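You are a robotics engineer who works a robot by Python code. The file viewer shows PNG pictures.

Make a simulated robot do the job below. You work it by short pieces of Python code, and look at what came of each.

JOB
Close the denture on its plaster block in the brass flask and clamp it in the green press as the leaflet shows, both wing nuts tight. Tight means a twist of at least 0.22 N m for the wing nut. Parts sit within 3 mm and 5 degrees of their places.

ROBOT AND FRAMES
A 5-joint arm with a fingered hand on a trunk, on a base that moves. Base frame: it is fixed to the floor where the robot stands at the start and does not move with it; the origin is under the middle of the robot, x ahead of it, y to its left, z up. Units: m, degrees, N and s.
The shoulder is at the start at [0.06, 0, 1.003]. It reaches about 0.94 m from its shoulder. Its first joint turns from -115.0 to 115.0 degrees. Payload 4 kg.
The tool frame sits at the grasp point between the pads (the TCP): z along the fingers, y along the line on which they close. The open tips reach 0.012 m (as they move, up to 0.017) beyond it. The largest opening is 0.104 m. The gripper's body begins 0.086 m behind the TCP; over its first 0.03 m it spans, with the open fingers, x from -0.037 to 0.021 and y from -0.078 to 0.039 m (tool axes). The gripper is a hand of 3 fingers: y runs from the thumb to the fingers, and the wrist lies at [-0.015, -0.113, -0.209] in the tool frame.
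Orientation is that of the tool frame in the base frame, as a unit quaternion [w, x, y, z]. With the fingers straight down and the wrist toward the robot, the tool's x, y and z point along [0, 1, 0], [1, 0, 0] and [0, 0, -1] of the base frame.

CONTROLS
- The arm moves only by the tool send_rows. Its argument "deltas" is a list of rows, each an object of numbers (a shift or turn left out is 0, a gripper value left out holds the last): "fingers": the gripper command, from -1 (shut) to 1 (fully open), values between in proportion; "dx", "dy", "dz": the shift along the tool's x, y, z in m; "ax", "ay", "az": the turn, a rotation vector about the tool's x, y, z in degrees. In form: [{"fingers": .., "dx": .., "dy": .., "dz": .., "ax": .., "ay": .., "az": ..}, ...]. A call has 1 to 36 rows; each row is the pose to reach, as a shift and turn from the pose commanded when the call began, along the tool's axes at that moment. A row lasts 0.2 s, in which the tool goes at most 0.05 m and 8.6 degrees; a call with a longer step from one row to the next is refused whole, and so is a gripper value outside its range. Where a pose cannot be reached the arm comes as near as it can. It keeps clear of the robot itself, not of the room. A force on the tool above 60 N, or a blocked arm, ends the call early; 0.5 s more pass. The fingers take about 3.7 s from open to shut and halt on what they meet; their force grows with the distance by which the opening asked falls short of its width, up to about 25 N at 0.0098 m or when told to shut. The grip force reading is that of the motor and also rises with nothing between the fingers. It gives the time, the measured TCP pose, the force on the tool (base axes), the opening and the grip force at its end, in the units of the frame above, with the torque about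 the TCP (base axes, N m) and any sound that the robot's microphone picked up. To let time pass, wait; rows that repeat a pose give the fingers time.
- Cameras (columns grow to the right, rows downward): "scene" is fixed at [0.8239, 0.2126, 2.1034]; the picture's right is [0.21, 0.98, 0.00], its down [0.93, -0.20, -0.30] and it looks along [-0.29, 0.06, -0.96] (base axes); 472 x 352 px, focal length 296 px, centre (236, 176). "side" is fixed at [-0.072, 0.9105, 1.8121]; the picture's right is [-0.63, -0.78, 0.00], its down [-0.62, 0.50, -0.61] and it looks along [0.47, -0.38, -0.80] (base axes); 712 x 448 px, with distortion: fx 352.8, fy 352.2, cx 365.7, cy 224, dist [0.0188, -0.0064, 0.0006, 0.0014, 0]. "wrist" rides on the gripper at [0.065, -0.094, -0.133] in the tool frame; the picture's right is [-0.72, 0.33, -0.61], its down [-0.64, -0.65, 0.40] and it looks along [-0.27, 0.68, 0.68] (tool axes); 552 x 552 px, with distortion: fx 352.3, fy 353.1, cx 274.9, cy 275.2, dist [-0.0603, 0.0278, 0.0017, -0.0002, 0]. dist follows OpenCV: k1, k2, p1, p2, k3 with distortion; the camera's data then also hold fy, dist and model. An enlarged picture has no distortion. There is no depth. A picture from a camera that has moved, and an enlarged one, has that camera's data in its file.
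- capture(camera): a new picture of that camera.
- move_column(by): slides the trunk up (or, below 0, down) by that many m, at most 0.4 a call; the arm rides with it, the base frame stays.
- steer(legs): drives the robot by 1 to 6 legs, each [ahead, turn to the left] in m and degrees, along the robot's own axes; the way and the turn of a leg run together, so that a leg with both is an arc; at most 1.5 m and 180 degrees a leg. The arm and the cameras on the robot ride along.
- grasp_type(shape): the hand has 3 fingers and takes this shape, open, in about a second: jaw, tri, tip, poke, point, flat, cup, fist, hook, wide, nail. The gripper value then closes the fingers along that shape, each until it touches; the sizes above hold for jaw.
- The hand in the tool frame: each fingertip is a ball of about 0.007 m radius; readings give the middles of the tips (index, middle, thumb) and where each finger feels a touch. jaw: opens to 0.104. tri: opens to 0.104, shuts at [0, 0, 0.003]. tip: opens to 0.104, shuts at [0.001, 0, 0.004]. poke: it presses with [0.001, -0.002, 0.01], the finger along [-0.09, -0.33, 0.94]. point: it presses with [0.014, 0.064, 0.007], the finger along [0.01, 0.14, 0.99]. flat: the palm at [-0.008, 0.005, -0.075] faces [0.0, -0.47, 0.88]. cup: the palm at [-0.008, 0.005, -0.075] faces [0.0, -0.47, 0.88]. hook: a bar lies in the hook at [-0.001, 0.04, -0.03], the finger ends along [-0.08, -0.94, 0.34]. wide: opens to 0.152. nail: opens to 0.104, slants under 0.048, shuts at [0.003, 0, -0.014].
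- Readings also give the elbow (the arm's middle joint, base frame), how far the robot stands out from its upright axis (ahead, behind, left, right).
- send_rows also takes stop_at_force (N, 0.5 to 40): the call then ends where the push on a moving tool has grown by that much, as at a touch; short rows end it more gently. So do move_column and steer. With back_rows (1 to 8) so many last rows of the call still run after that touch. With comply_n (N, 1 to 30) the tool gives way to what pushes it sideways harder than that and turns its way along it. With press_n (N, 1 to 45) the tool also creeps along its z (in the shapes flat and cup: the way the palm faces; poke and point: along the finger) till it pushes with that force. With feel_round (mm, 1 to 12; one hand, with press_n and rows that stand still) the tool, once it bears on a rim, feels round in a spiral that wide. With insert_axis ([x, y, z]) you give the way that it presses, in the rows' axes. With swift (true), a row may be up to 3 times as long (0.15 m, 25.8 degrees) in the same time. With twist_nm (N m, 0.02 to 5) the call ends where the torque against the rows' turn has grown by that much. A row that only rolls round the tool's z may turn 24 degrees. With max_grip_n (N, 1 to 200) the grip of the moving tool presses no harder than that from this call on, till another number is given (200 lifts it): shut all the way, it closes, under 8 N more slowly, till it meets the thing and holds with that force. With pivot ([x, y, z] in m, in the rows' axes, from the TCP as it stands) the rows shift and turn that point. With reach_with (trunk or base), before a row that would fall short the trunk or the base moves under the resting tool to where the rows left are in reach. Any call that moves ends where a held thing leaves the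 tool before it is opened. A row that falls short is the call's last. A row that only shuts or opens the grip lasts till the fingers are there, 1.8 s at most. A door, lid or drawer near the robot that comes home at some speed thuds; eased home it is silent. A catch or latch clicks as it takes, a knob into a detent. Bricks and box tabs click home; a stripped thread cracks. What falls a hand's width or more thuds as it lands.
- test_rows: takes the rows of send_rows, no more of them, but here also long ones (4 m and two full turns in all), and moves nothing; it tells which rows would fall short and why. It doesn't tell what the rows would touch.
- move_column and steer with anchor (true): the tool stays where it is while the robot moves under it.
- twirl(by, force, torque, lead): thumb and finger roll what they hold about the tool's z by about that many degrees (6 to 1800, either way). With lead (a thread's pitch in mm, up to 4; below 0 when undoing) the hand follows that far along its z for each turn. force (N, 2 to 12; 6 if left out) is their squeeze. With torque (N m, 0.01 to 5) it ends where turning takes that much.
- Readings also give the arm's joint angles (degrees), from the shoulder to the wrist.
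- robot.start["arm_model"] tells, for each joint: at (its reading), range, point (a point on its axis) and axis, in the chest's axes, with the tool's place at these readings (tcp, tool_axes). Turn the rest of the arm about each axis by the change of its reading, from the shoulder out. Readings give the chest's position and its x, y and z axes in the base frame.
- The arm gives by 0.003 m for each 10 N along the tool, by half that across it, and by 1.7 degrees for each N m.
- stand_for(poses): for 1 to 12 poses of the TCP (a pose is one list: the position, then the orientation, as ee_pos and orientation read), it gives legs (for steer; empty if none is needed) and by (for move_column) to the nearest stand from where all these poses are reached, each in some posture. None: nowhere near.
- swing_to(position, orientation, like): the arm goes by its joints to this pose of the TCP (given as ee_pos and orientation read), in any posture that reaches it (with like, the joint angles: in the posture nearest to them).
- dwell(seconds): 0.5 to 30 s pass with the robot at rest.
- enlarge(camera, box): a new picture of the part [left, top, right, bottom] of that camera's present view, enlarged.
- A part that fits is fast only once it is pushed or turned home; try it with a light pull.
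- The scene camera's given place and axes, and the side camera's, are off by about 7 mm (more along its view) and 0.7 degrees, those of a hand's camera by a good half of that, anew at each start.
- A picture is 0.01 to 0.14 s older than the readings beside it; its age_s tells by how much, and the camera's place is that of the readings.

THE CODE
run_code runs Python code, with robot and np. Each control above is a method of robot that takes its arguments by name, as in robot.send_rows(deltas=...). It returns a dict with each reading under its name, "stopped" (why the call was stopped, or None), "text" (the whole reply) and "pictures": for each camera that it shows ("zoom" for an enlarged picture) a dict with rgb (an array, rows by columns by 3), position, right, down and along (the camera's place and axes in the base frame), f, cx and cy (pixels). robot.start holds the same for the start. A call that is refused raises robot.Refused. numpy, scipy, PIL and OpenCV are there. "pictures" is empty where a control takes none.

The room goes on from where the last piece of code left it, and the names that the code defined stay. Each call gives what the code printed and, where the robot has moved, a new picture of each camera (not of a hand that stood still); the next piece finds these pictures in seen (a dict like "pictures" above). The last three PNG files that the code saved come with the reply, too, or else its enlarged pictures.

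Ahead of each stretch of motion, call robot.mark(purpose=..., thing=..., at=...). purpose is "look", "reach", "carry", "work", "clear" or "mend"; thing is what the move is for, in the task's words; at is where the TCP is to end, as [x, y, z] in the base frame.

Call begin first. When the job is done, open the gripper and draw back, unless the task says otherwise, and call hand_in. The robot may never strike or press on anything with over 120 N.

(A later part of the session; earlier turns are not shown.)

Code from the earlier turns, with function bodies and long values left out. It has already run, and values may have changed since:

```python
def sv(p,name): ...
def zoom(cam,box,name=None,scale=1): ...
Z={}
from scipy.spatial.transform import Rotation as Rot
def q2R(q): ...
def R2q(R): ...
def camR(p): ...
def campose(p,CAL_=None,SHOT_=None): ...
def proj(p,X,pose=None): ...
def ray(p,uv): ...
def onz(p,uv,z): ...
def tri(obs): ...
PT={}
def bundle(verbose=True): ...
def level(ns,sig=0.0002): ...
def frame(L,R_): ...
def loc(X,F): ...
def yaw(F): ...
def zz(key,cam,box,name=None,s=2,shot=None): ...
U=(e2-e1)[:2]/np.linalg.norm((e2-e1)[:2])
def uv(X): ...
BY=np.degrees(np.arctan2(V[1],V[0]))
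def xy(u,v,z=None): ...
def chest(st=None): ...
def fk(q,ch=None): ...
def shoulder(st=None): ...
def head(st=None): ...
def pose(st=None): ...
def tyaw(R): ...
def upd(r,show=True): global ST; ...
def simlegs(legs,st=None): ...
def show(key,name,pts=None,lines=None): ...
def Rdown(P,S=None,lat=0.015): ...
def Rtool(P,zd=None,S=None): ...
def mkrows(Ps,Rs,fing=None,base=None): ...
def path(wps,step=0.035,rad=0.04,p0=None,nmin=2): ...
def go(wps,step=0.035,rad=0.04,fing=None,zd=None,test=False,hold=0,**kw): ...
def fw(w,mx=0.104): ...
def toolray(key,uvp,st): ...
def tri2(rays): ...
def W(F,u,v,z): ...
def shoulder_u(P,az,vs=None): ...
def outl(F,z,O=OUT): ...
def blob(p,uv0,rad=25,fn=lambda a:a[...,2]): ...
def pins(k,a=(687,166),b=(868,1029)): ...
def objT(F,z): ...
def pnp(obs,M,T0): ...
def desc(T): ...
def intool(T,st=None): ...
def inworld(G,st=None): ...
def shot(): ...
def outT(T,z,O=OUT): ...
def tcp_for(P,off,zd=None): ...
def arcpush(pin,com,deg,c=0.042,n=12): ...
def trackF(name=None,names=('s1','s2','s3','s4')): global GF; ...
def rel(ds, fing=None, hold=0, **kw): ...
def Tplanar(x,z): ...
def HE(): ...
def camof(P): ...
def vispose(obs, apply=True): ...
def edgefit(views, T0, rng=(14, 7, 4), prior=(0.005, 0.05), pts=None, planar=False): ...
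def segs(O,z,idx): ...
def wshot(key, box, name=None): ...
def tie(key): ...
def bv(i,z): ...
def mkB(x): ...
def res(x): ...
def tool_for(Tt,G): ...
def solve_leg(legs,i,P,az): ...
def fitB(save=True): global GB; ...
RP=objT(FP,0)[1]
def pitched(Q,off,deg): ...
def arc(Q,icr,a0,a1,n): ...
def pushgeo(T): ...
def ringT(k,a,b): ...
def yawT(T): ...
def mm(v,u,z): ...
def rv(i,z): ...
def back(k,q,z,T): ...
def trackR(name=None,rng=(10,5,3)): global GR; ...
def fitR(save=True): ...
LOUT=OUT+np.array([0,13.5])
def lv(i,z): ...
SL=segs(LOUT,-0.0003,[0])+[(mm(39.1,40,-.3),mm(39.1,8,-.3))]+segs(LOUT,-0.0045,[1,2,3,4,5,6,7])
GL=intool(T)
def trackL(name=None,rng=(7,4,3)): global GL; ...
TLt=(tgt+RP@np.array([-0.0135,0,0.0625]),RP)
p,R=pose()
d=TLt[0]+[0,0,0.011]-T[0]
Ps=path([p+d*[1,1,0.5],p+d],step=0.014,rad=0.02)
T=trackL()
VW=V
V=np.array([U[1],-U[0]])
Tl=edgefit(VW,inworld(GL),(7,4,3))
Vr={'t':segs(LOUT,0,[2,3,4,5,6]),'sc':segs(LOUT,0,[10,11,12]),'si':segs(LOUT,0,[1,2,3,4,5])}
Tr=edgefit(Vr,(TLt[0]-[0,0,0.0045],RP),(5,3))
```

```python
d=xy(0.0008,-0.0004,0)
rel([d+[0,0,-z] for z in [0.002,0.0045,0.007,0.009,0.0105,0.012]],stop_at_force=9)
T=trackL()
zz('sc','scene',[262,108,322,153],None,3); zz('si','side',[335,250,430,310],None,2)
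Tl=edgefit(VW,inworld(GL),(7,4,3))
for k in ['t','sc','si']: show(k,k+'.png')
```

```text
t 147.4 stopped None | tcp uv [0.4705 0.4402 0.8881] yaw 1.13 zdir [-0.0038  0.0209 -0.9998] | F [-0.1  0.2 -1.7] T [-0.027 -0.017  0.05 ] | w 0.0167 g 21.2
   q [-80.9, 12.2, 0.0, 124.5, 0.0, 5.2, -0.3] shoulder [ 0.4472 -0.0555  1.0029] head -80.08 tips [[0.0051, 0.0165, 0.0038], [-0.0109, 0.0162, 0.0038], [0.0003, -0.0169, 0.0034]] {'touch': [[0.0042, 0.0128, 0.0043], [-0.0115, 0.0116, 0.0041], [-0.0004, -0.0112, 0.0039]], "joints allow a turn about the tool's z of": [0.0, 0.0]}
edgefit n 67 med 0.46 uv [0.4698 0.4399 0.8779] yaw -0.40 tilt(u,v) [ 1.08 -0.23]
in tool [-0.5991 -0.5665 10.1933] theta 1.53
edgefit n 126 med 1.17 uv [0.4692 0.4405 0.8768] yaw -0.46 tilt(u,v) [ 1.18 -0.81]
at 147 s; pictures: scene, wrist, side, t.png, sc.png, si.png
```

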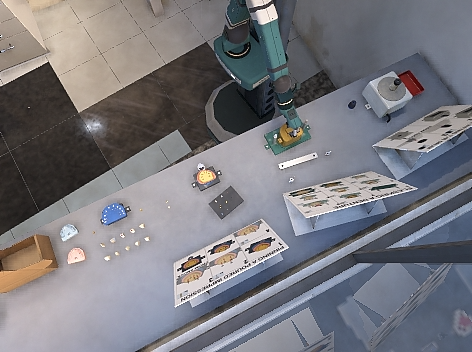

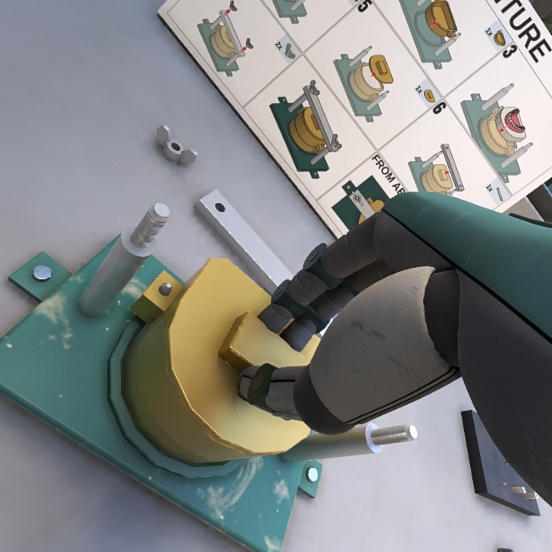

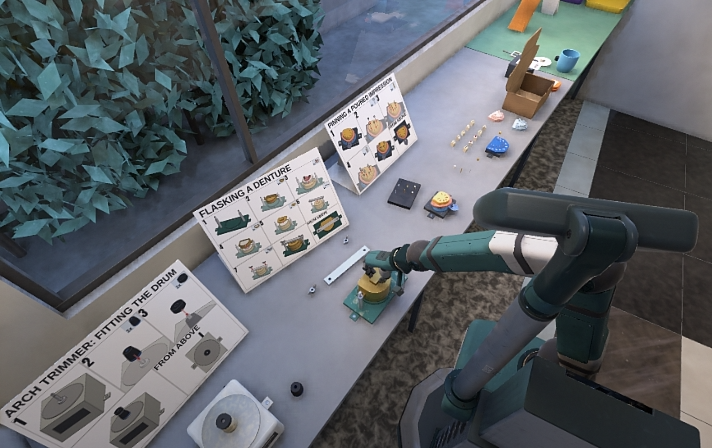

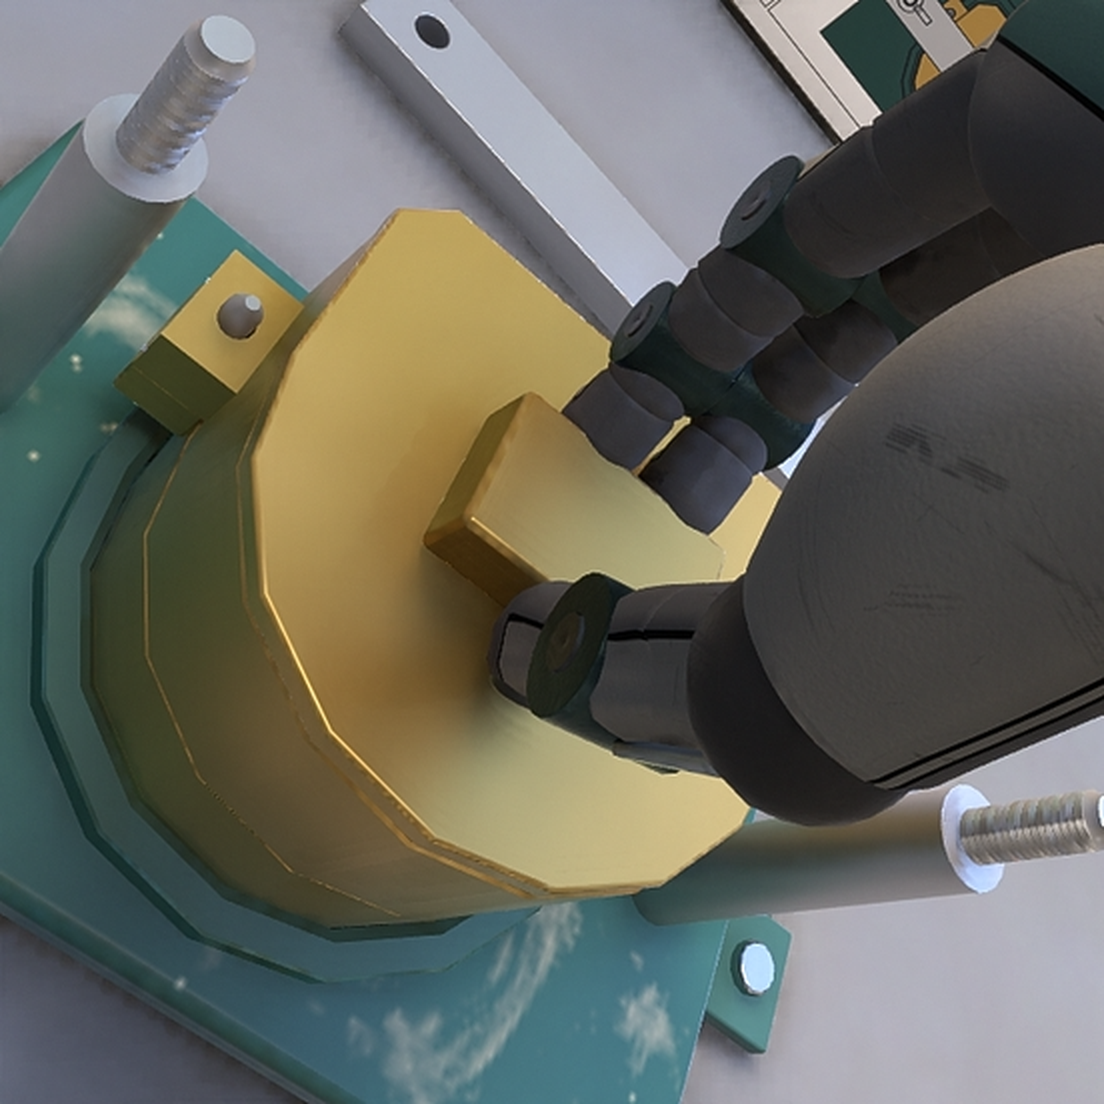

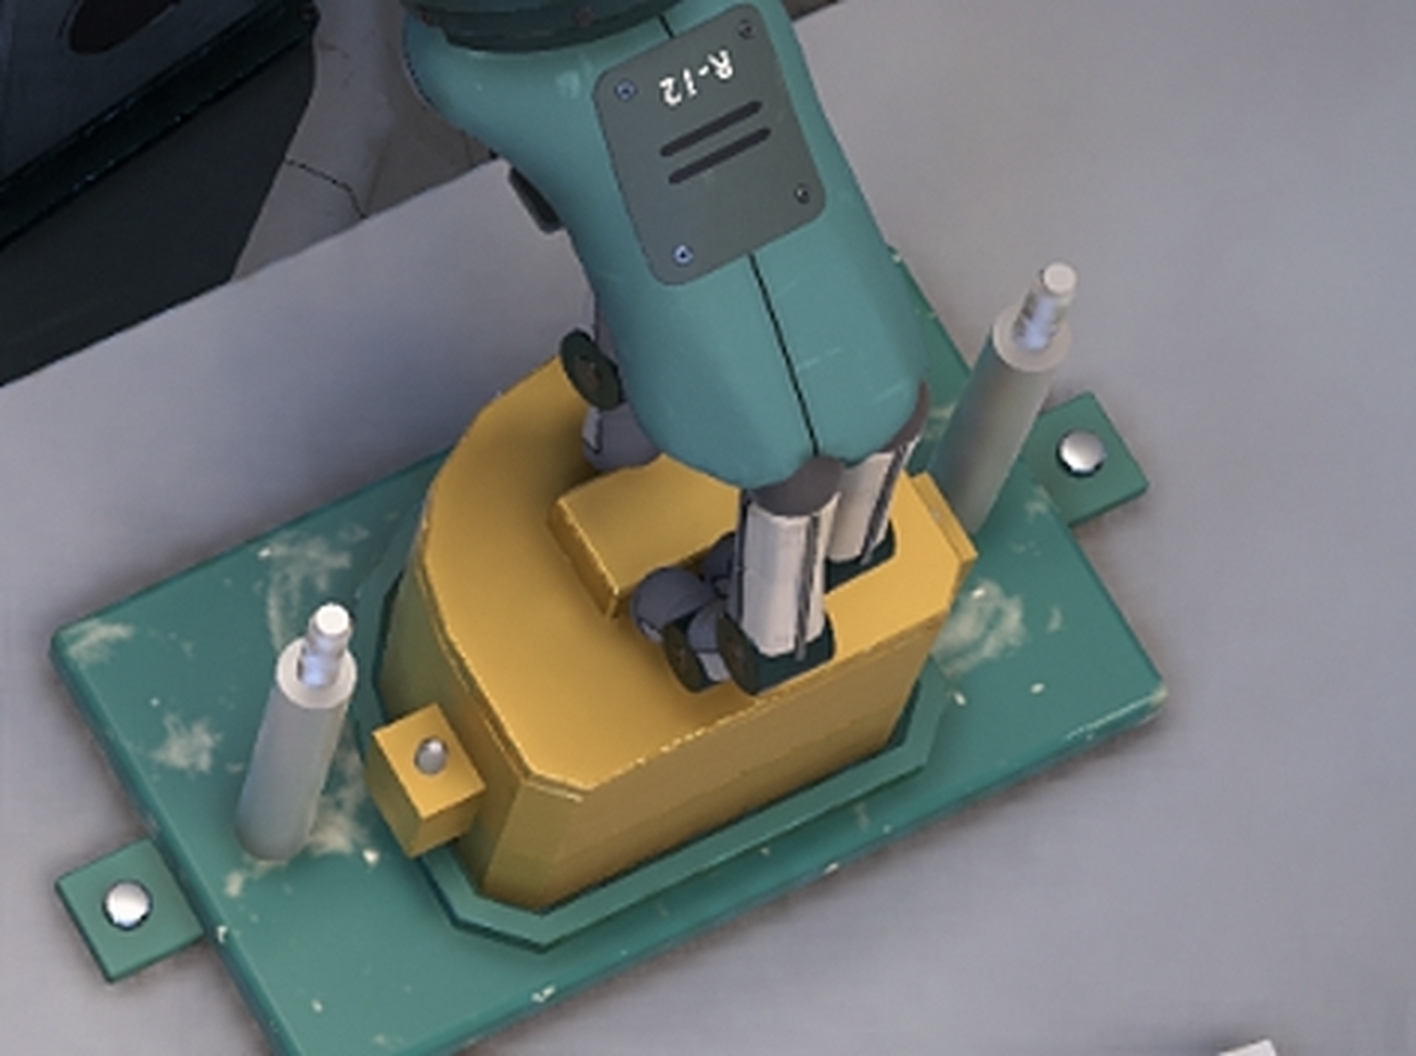

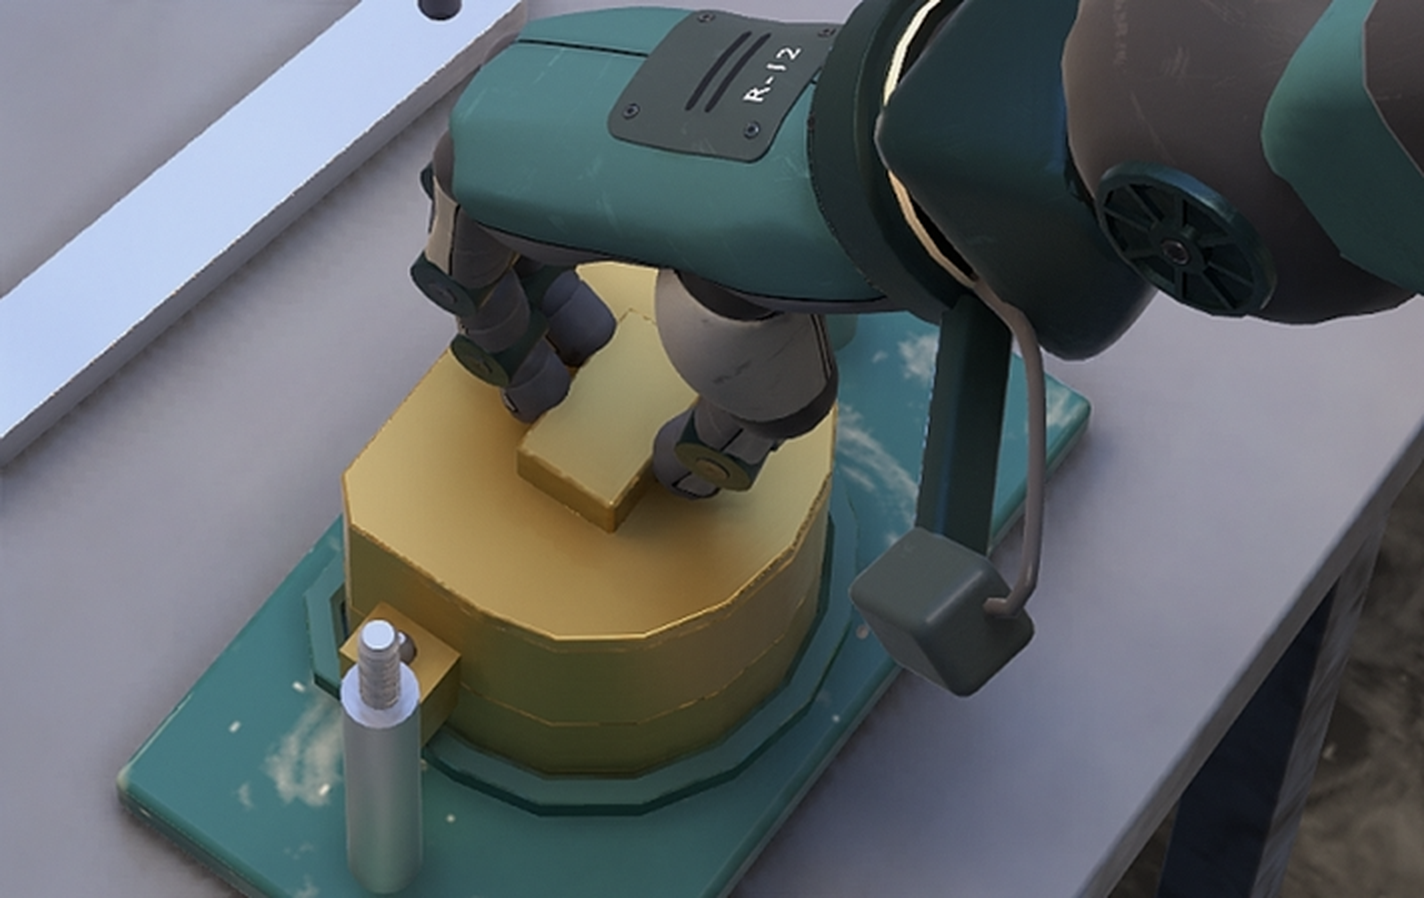

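```python
d=xy(-0.0004,0,0)
rel([d+[0,0,-z] for z in [0.0015,0.003]],hold=1,stop_at_force=9)
T=trackL()
zz('sc','scene',[262,108,322,153],None,3); zz('si','side',[335,250,430,310],None,2)
Tl=edgefit(VW,inworld(GL),(7,4,3))
for k in ['t','sc','si']: show(k,k+'.png')
```

```text
t 148.2 stopped None | tcp uv [0.4709 0.4403 0.8877] yaw 1.13 zdir [-0.0038  0.0209 -0.9998] | F [-0.6 -0.7  6.9] T [0.082 0.    0.   ] | w 0.0171 g 20.6
   q [-81.0, 12.3, 0.0, 124.4, 0.0, 5.2, -0.2] shoulder [ 0.4471 -0.056   1.0029] head -80.08 tips [[0.0051, 0.0165, 0.0038], [-0.0109, 0.0162, 0.0038], [-0.0016, -0.0172, 0.0025]] {'touch': [[0.0054, 0.0116, 0.0042], [-0.0111, 0.012, 0.005], [-0.0007, -0.0136, 0.0035]], "joints allow a turn about the tool's z of": [0.0, 0.0]}
edgefit n 72 med 0.66 uv [0.4697 0.4402 0.877 ] yaw -1.02 tilt(u,v) [ 1.05 -0.53]
in tool [-1.1154 -0.3453 10.6984] theta 2.15
edgefit n 146 med 0.81 uv [0.469  0.4409 0.8757] yaw 0.21 tilt(u,v) [ 0.26 -1.62]
at 148 s; pictures: scene, wrist, side, t.png, sc.png, si.png
```

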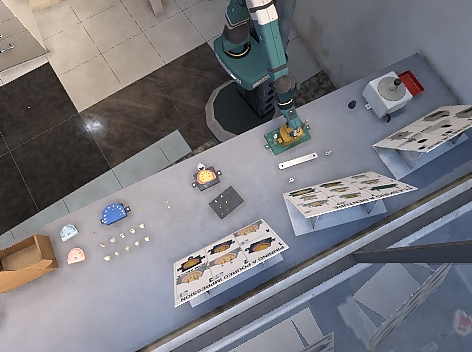

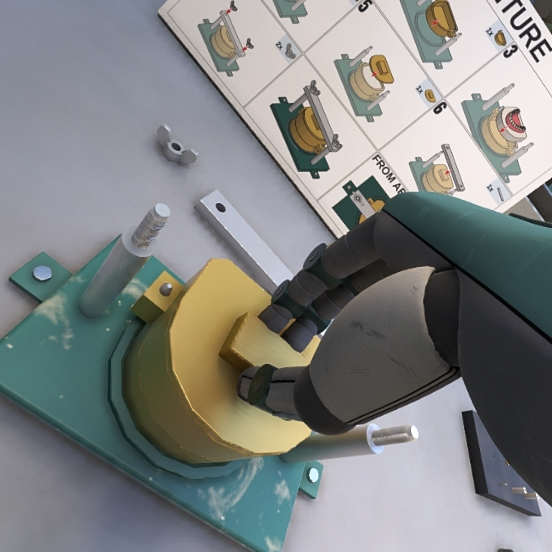

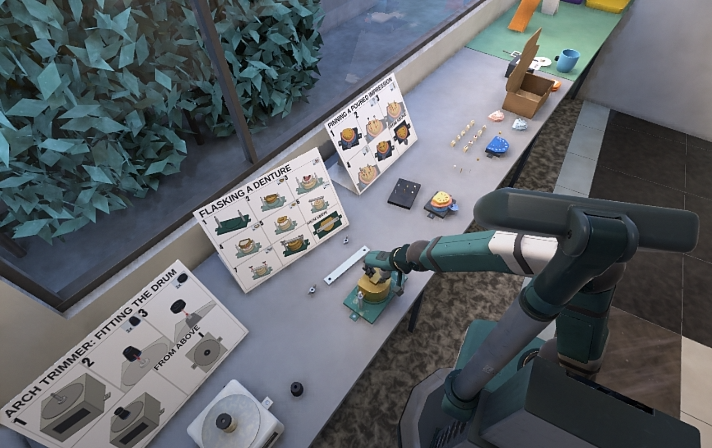

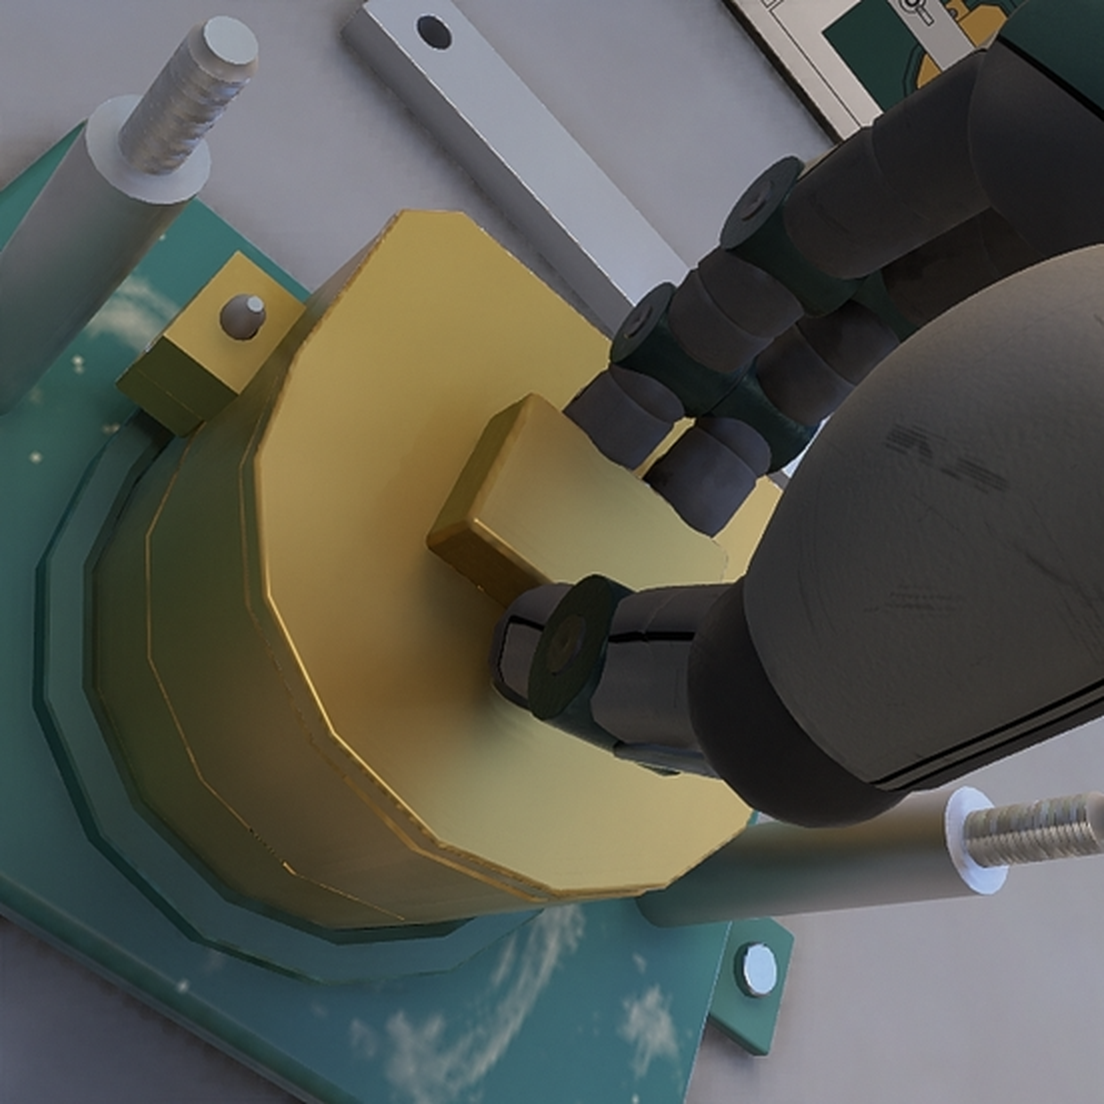

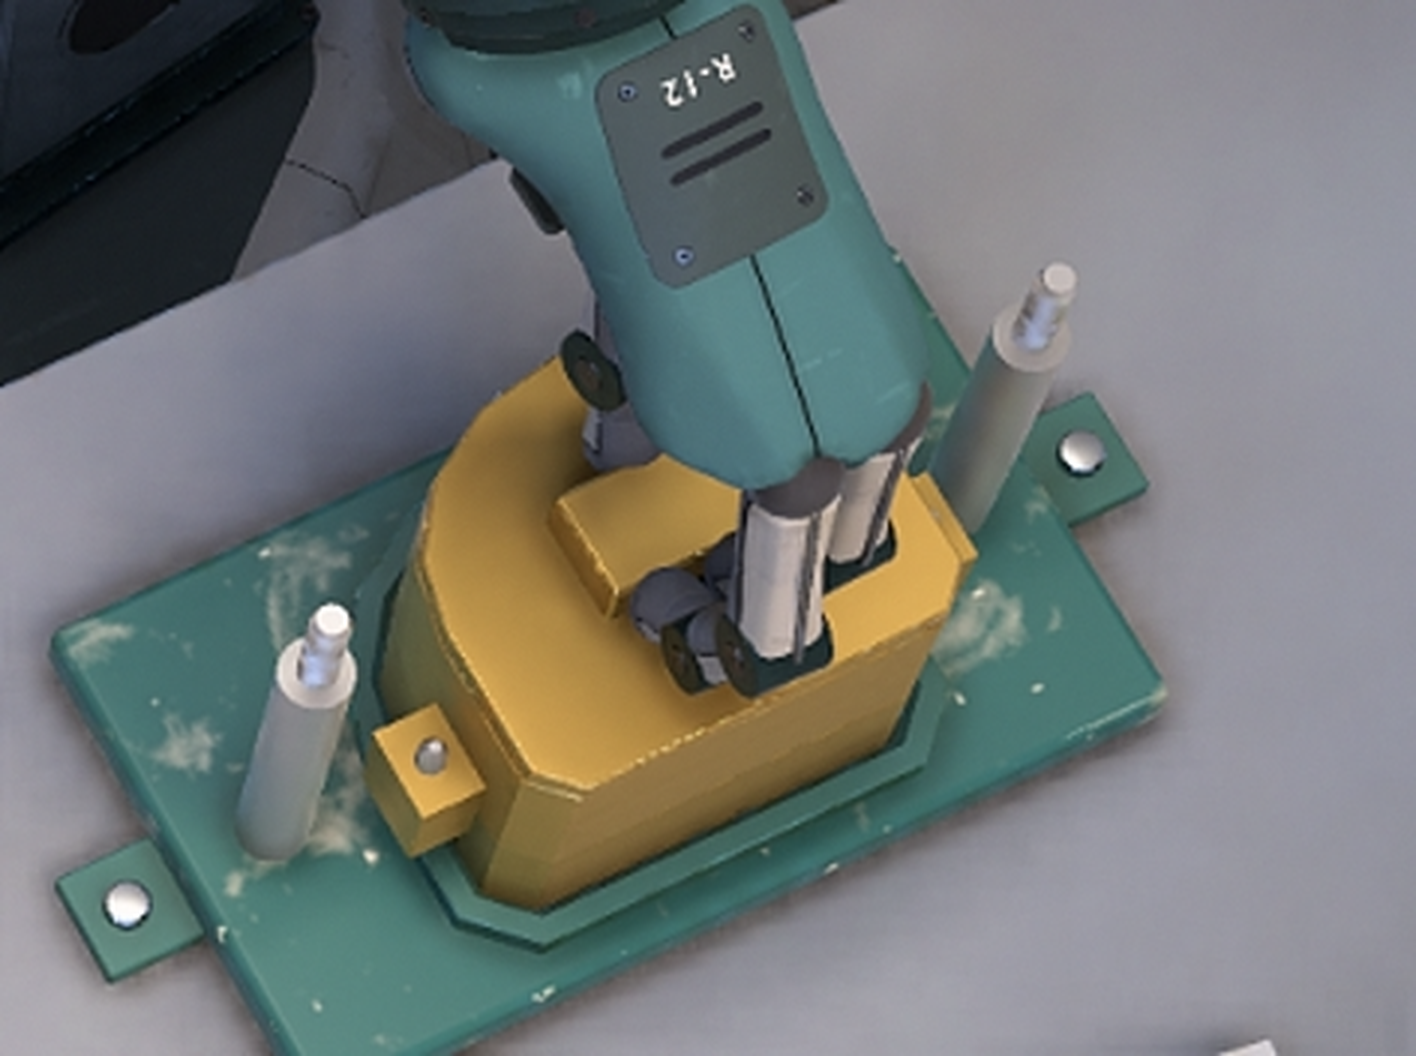

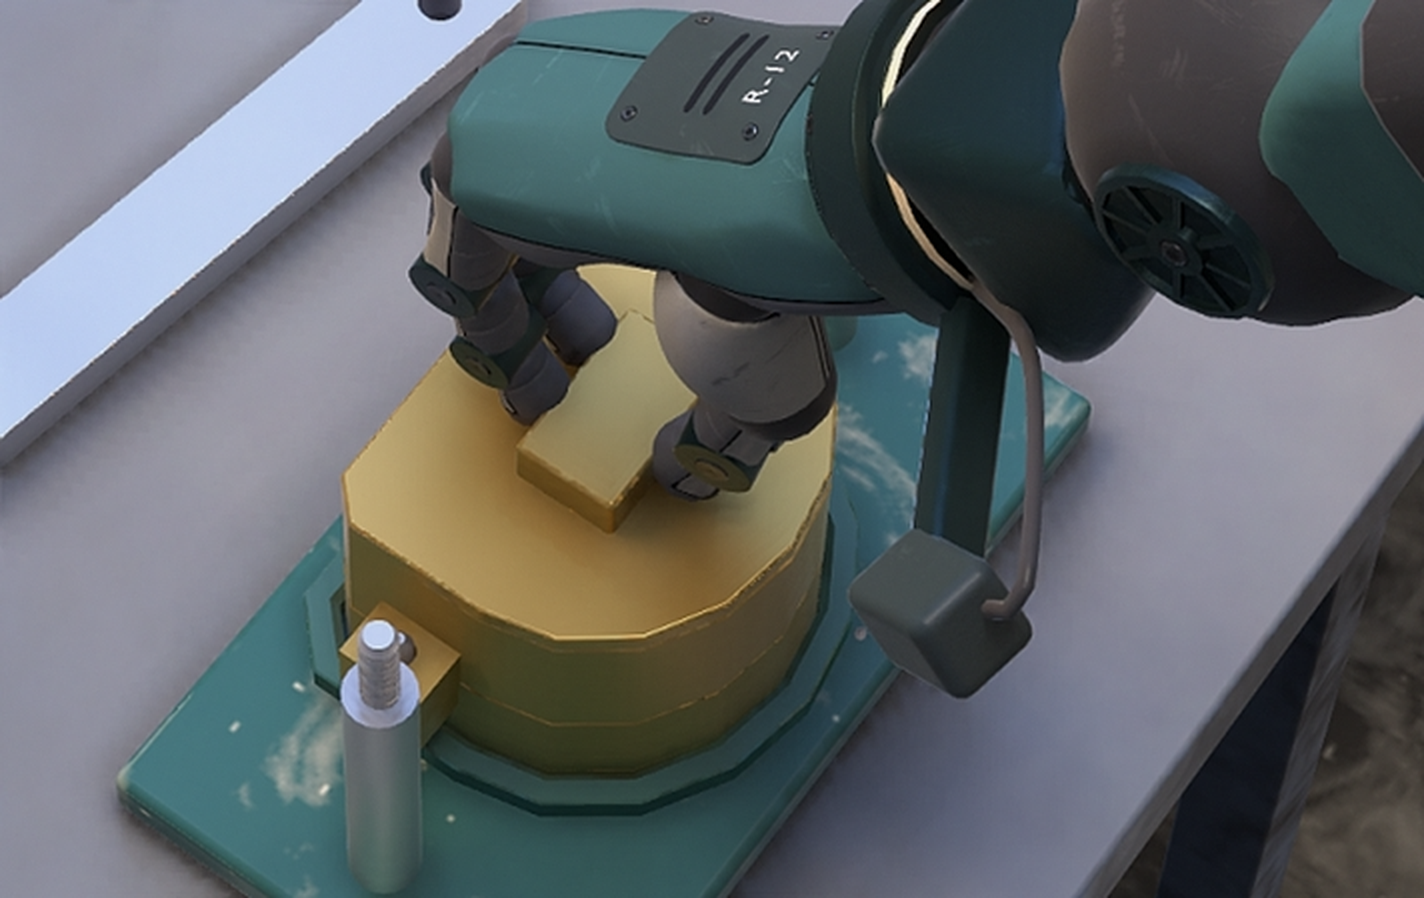

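```python
zz('bsc','scene',[272,140,336,188],'bsc.png',3); zz('bsi','side',[290,230,400,300],'bsi.png',2)
```

```text
at 148 s; pictures: bsc.png, bsi.png
```

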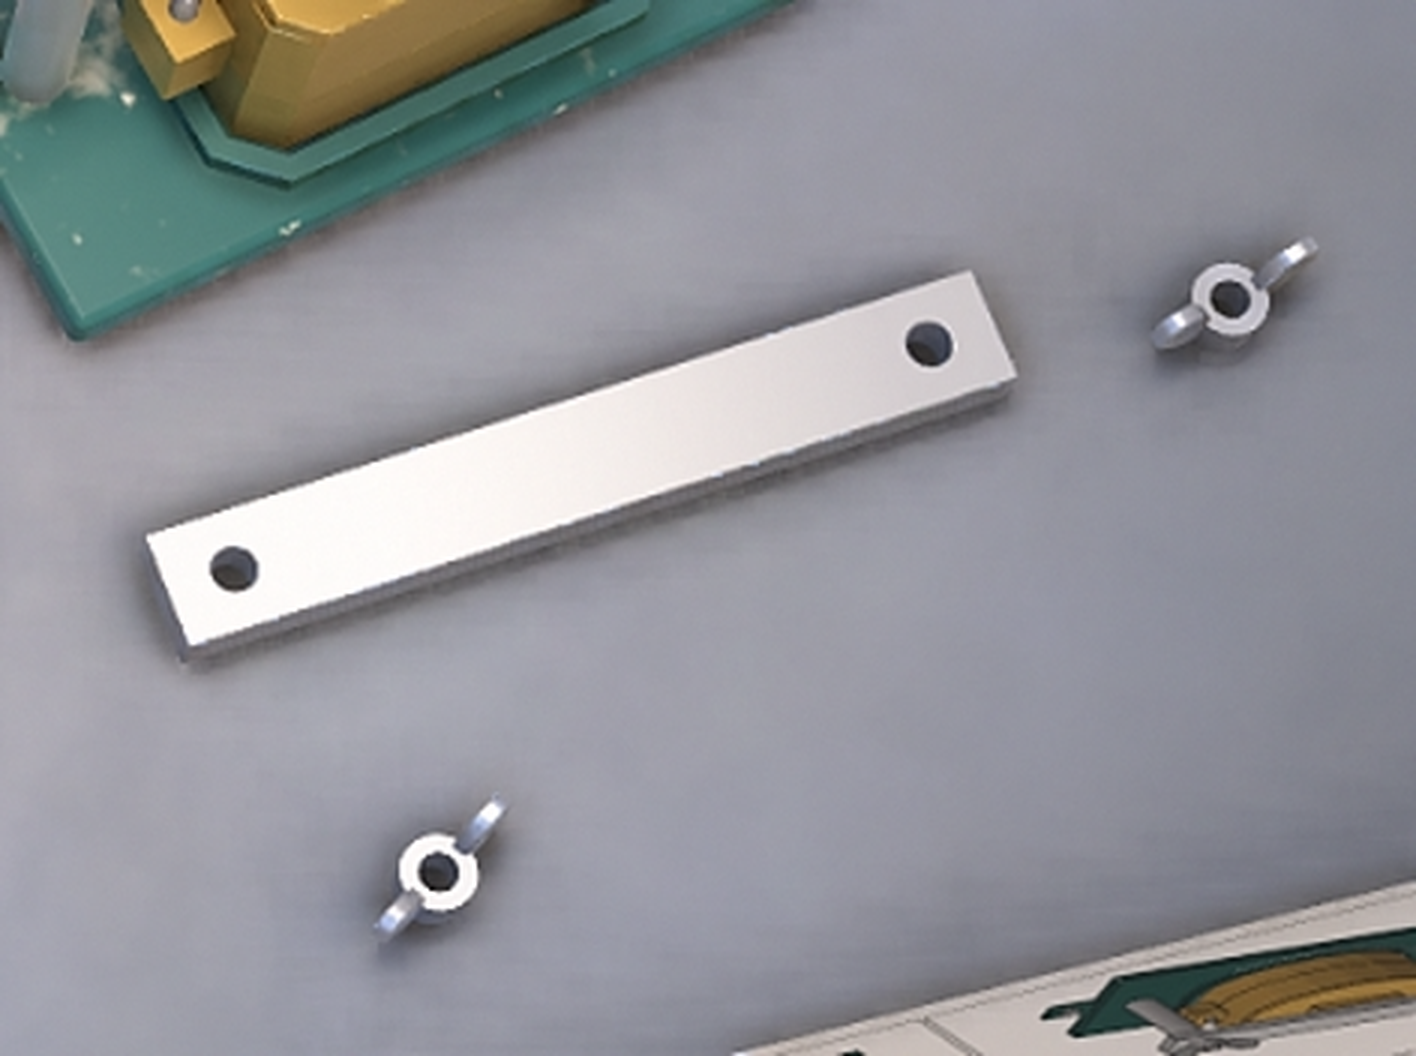

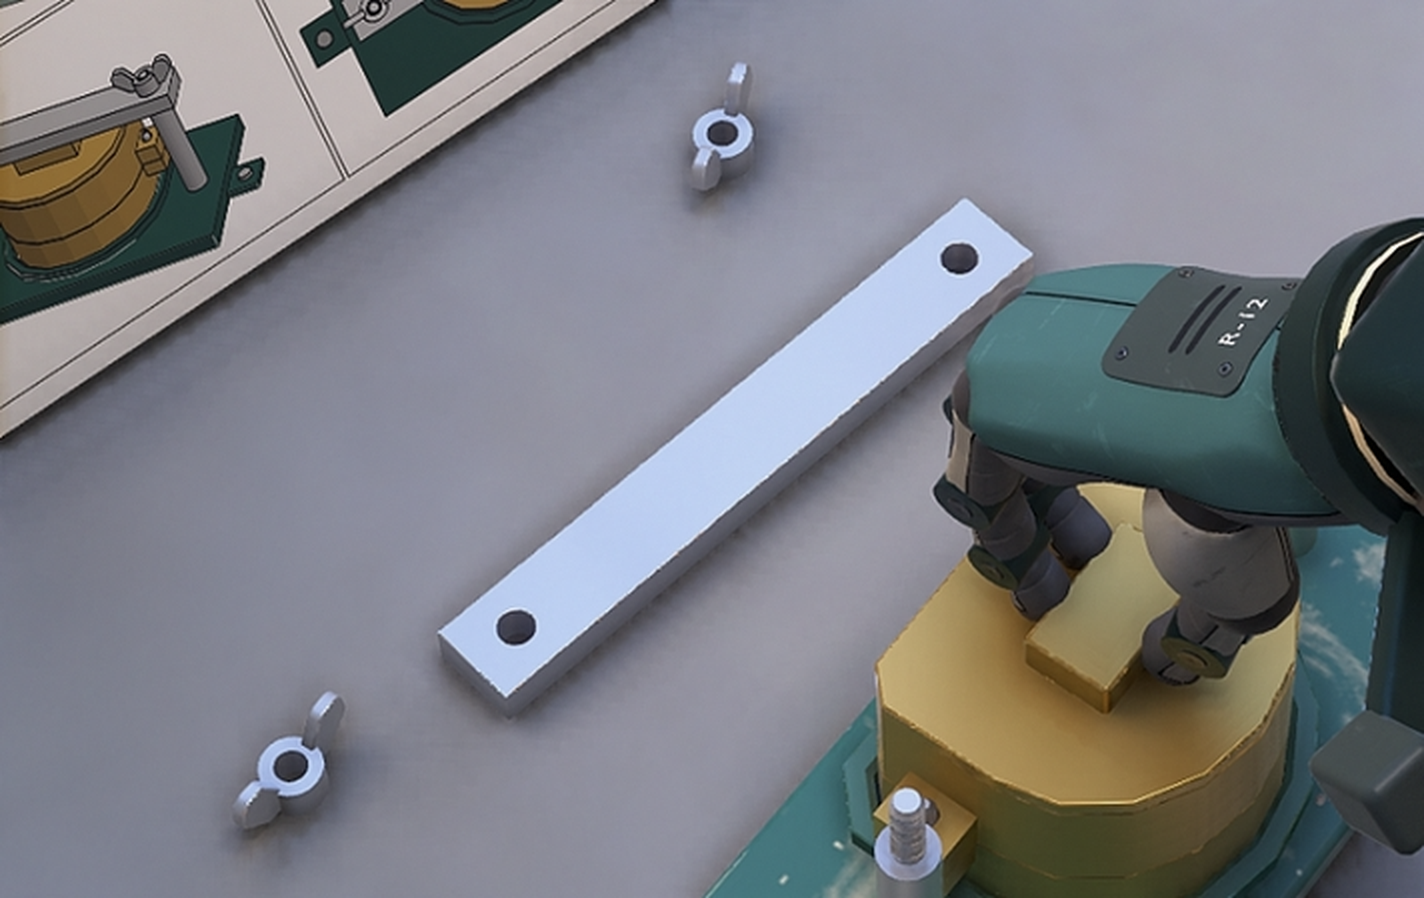

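```python
pp={'hL':((930,344),(516,627)),'hR':((234,568),(959,258)),'FL':((971,270),(506,696)),'BL':((1018,376),(438,633)),'FR':((146,536),(1033,254)),'BR':((189,646),(965,198)),
'nL':((1231,298),(291,766)),'nR':((438,871),(722,133)),'nLl':((1307,247),(246,800)),'nLr':((1168,332),(326,697)),'nRl':((497,803),(700,165)),'nRr':((388,920),(739,67))}
BP={}
for n,(a,b) in pp.items():
    X=tri([(Z['bsc'],a),(Z['bsi'],b)]); BP[n]=X; print(n,uv(X),(proj(Z['bsc'],X)[0]-a).round(1),(proj(Z['bsi'],X)[0]-b).round(1))
print(np.linalg.norm(BP['hL']-BP['hR']),np.linalg.norm(BP['FL']-BP['BL']),np.linalg.norm(BP['FR']-BP['BR']),np.linalg.norm(BP['FL']-BP['FR']))
def yawLR(L,R_): d=uv(L-R_); return np.degrees(np.arctan2(-d[1],d[0]))
print('bar yaw',yawLR(BP['hL'],BP['hR']),yawLR(BP['FL'],BP['FR']),yawLR(BP['BL'],BP['BR']),'nuts',yawLR(BP['nLl'],BP['nLr']),yawLR(BP['nRl'],BP['nRr']))
print('hole dia',np.linalg.norm(onz(Z['bsi'],(496.5,627),0.8125)-onz(Z['bsi'],(536,627),0.8125)),'hub',np.linalg.norm(onz(Z['bsi'],(257,766),0.8115)-onz(Z['bsi'],(325,766),0.8115)),'bore',np.linalg.norm(onz(Z['bsi'],(274,766),0.8115)-onz(Z['bsi'],(308,766),0.8115)),'stud',np.linalg.norm(onz(Z['bsi'],(889,825),0.905)-onz(Z['bsi'],(926,825),0.905)))
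```

```text
hL [0.5297 0.5795 0.8131] [-0.2 -0.1] [-0.2 -0. ]
hR [0.3749 0.5575 0.8132] [0.5 0.2] [ 0.5 -0. ]
FL [0.5459 0.569  0.8131] [-0.6 -0.2] [-0.5 -0. ]
BL [0.5427 0.594  0.8129] [0.2 0.1] [0.2 0. ]
FR [0.362  0.5429 0.8128] [-0.2 -0.1] [-0.2  0. ]
BR [0.3584 0.5681 0.8127] [0.3 0.1] [ 0.2 -0. ]
nL [0.592  0.5988 0.8123] [-0.3 -0.1] [-0.3 -0. ]
nR [0.3808 0.6336 0.8122] [0.9 0.4] [0.7 0. ]
nLl [0.6081 0.5977 0.8209] [-1.4 -0.4] [-1.2 -0. ]
nLr [0.5741 0.6013 0.8182] [4.  1.3] [3.5 0.1]
nRl [0.3965 0.6278 0.8202] [1.5 0.6] [1.2 0. ]
nRr [0.3646 0.6397 0.8198] [3.  1.3] [2.4 0. ]
0.15636525774913299 0.025215735007675443 0.025465812446334685 0.18581948312506244
bar yaw -8.079985802957312 -8.066459824923731 -7.9889961036180654 nuts 5.942229293622878 20.466424659808883
hole dia 0.00989688093361987 hub 0.016702106504852036 bore 0.008351053252028725 stud 0.008168237157545433
at 148 s; pictures: none, as the robot has not moved
```

```python
cB=(BP['FL']+BP['BL']+BP['FR']+BP['BR']+BP['hL']+BP['hR'])/6; cB[2]=0.8127
a=np.radians(BY-8.05); TB0=(cB,Rot.from_rotvec([0,0,a]).as_matrix())
BOUT=np.array([[93,12.6],[93,-12.6],[-93,-12.6],[-93,12.6],[93,12.6]])
Pg=cB.copy(); Pg[2]=0.8125
legs=solve_leg([[-0.07,0]],0,Pg,-7.8); print(legs)
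s1=simlegs(legs)[1]; ds=xy(s1[0],s1[1],0)[:2]-shoulder()[:2]
Pw=Pg.copy(); Pw[:2]-=ds; Pw[2]=0.852; print(uv(Pw))
p,R=pose(); fo=fw(0.041,0.152)
robot.mark(purpose='clear',thing='flask lid',at=(p+[0,0,0.03]).tolist())
rel([[0,0,0.002]],fing=fo); 
```

```text
[[-0.07855368386104322, 0]]
[0.3749 0.582  0.852 ]
t 148.9 stopped None | tcp uv [0.4687 0.4407 0.8877] yaw 1.13 zdir [-0.0051  0.0193 -0.9998] | F [0.2 0.4 5.5] T [ 0.104 -0.005 -0.03 ] | w 0.024 g 0.1
   q [-80.9, 12.3, 0.0, 124.4, 0.0, 5.2, -0.3] shoulder [ 0.4472 -0.0558  1.0028] head -80.07 tips [[0.0052, 0.0189, 0.0036], [-0.0117, 0.0193, 0.0045], [0.0001, -0.0186, 0.0026]] {'touch': [None, None, [0.0031, -0.0199, 0.0103]], "joints allow a turn about the tool's z of": [0.0, 0.0]}
at 149 s; pictures: scene, wrist, side
```

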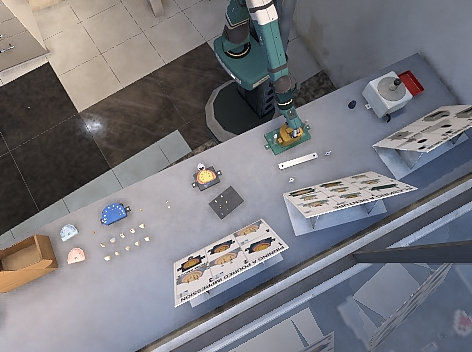

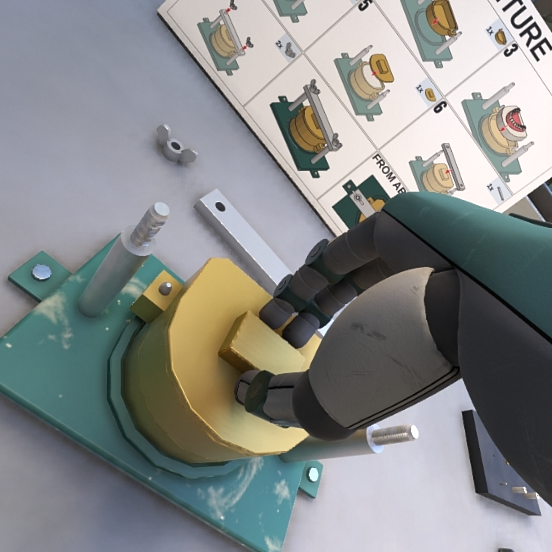

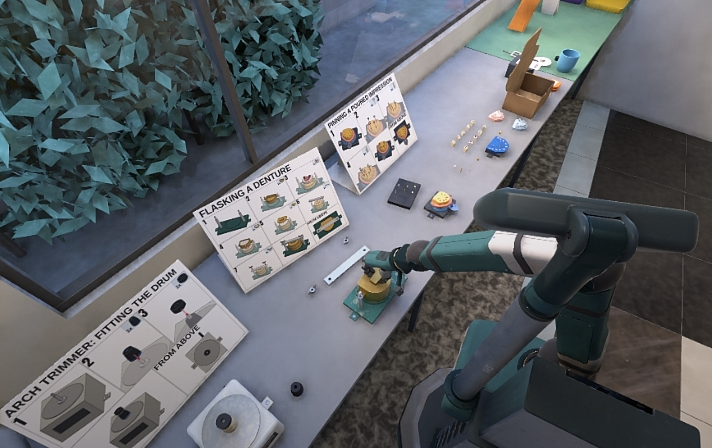

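```python
p,R=pose()
robot.mark(purpose='reach',thing='clamp bar',at=Pg.tolist())
go([p+[0,0,0.04],xy(0.41,0.545,0.925),Pw],step=0.03,rad=0.025,fing=fo)
upd(robot.steer(legs=legs))
wshot('t',[40,140,470,552])
MB={'hL':np.array([0,0.078,0]),'hR':np.array([0,-0.078,0])}
show('t','t.png',{n:TB0[0]+TB0[1]@MB[n] for n in MB},[outT(TB0,0,BOUT)])
zz('sc','scene',[262,108,322,153],'sc.png',3)
```

```text
t 151.5 stopped None | tcp uv [0.3768 0.5811 0.848 ] yaw -7.82 zdir [ 0.0005 -0.0028 -1.    ] | F [-0.3 -0.2  0.2] T [ 0.044 -0.01   0.01 ] | w 0.0403 g 0.1
   q [-72.3, 36.1, 0.0, 93.4, 0.0, 13.6, 0.0] shoulder [ 0.4471 -0.0554  1.0028] head -80.08 tips [[0.0058, 0.0267, 0.0048], [-0.0112, 0.0269, 0.0043], [0.0001, -0.0279, 0.003]] {"joints allow a turn about the tool's z of": [0.0, 0.0]}
t 152.9 stopped None | tcp uv [0.4544 0.5675 0.8474] yaw -7.82 zdir [ 0.0017 -0.0011 -1.    ] | F [-0.1 -0.2  1.4] T [ 0.    -0.041  0.03 ] | w 0.0403 g 0.1
   q [-72.3, 36.1, 0.0, 93.5, 0.0, 13.4, 0.0] shoulder [ 0.5248 -0.0693  1.0029] head -80.07 tips [[0.0058, 0.0267, 0.0048], [-0.0112, 0.0269, 0.0043], [0.0001, -0.0279, 0.003]] {}
hL [201. 387.]; hR [741. 797.];
at 153 s; pictures: scene, wrist, side, t.png, sc.png
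```

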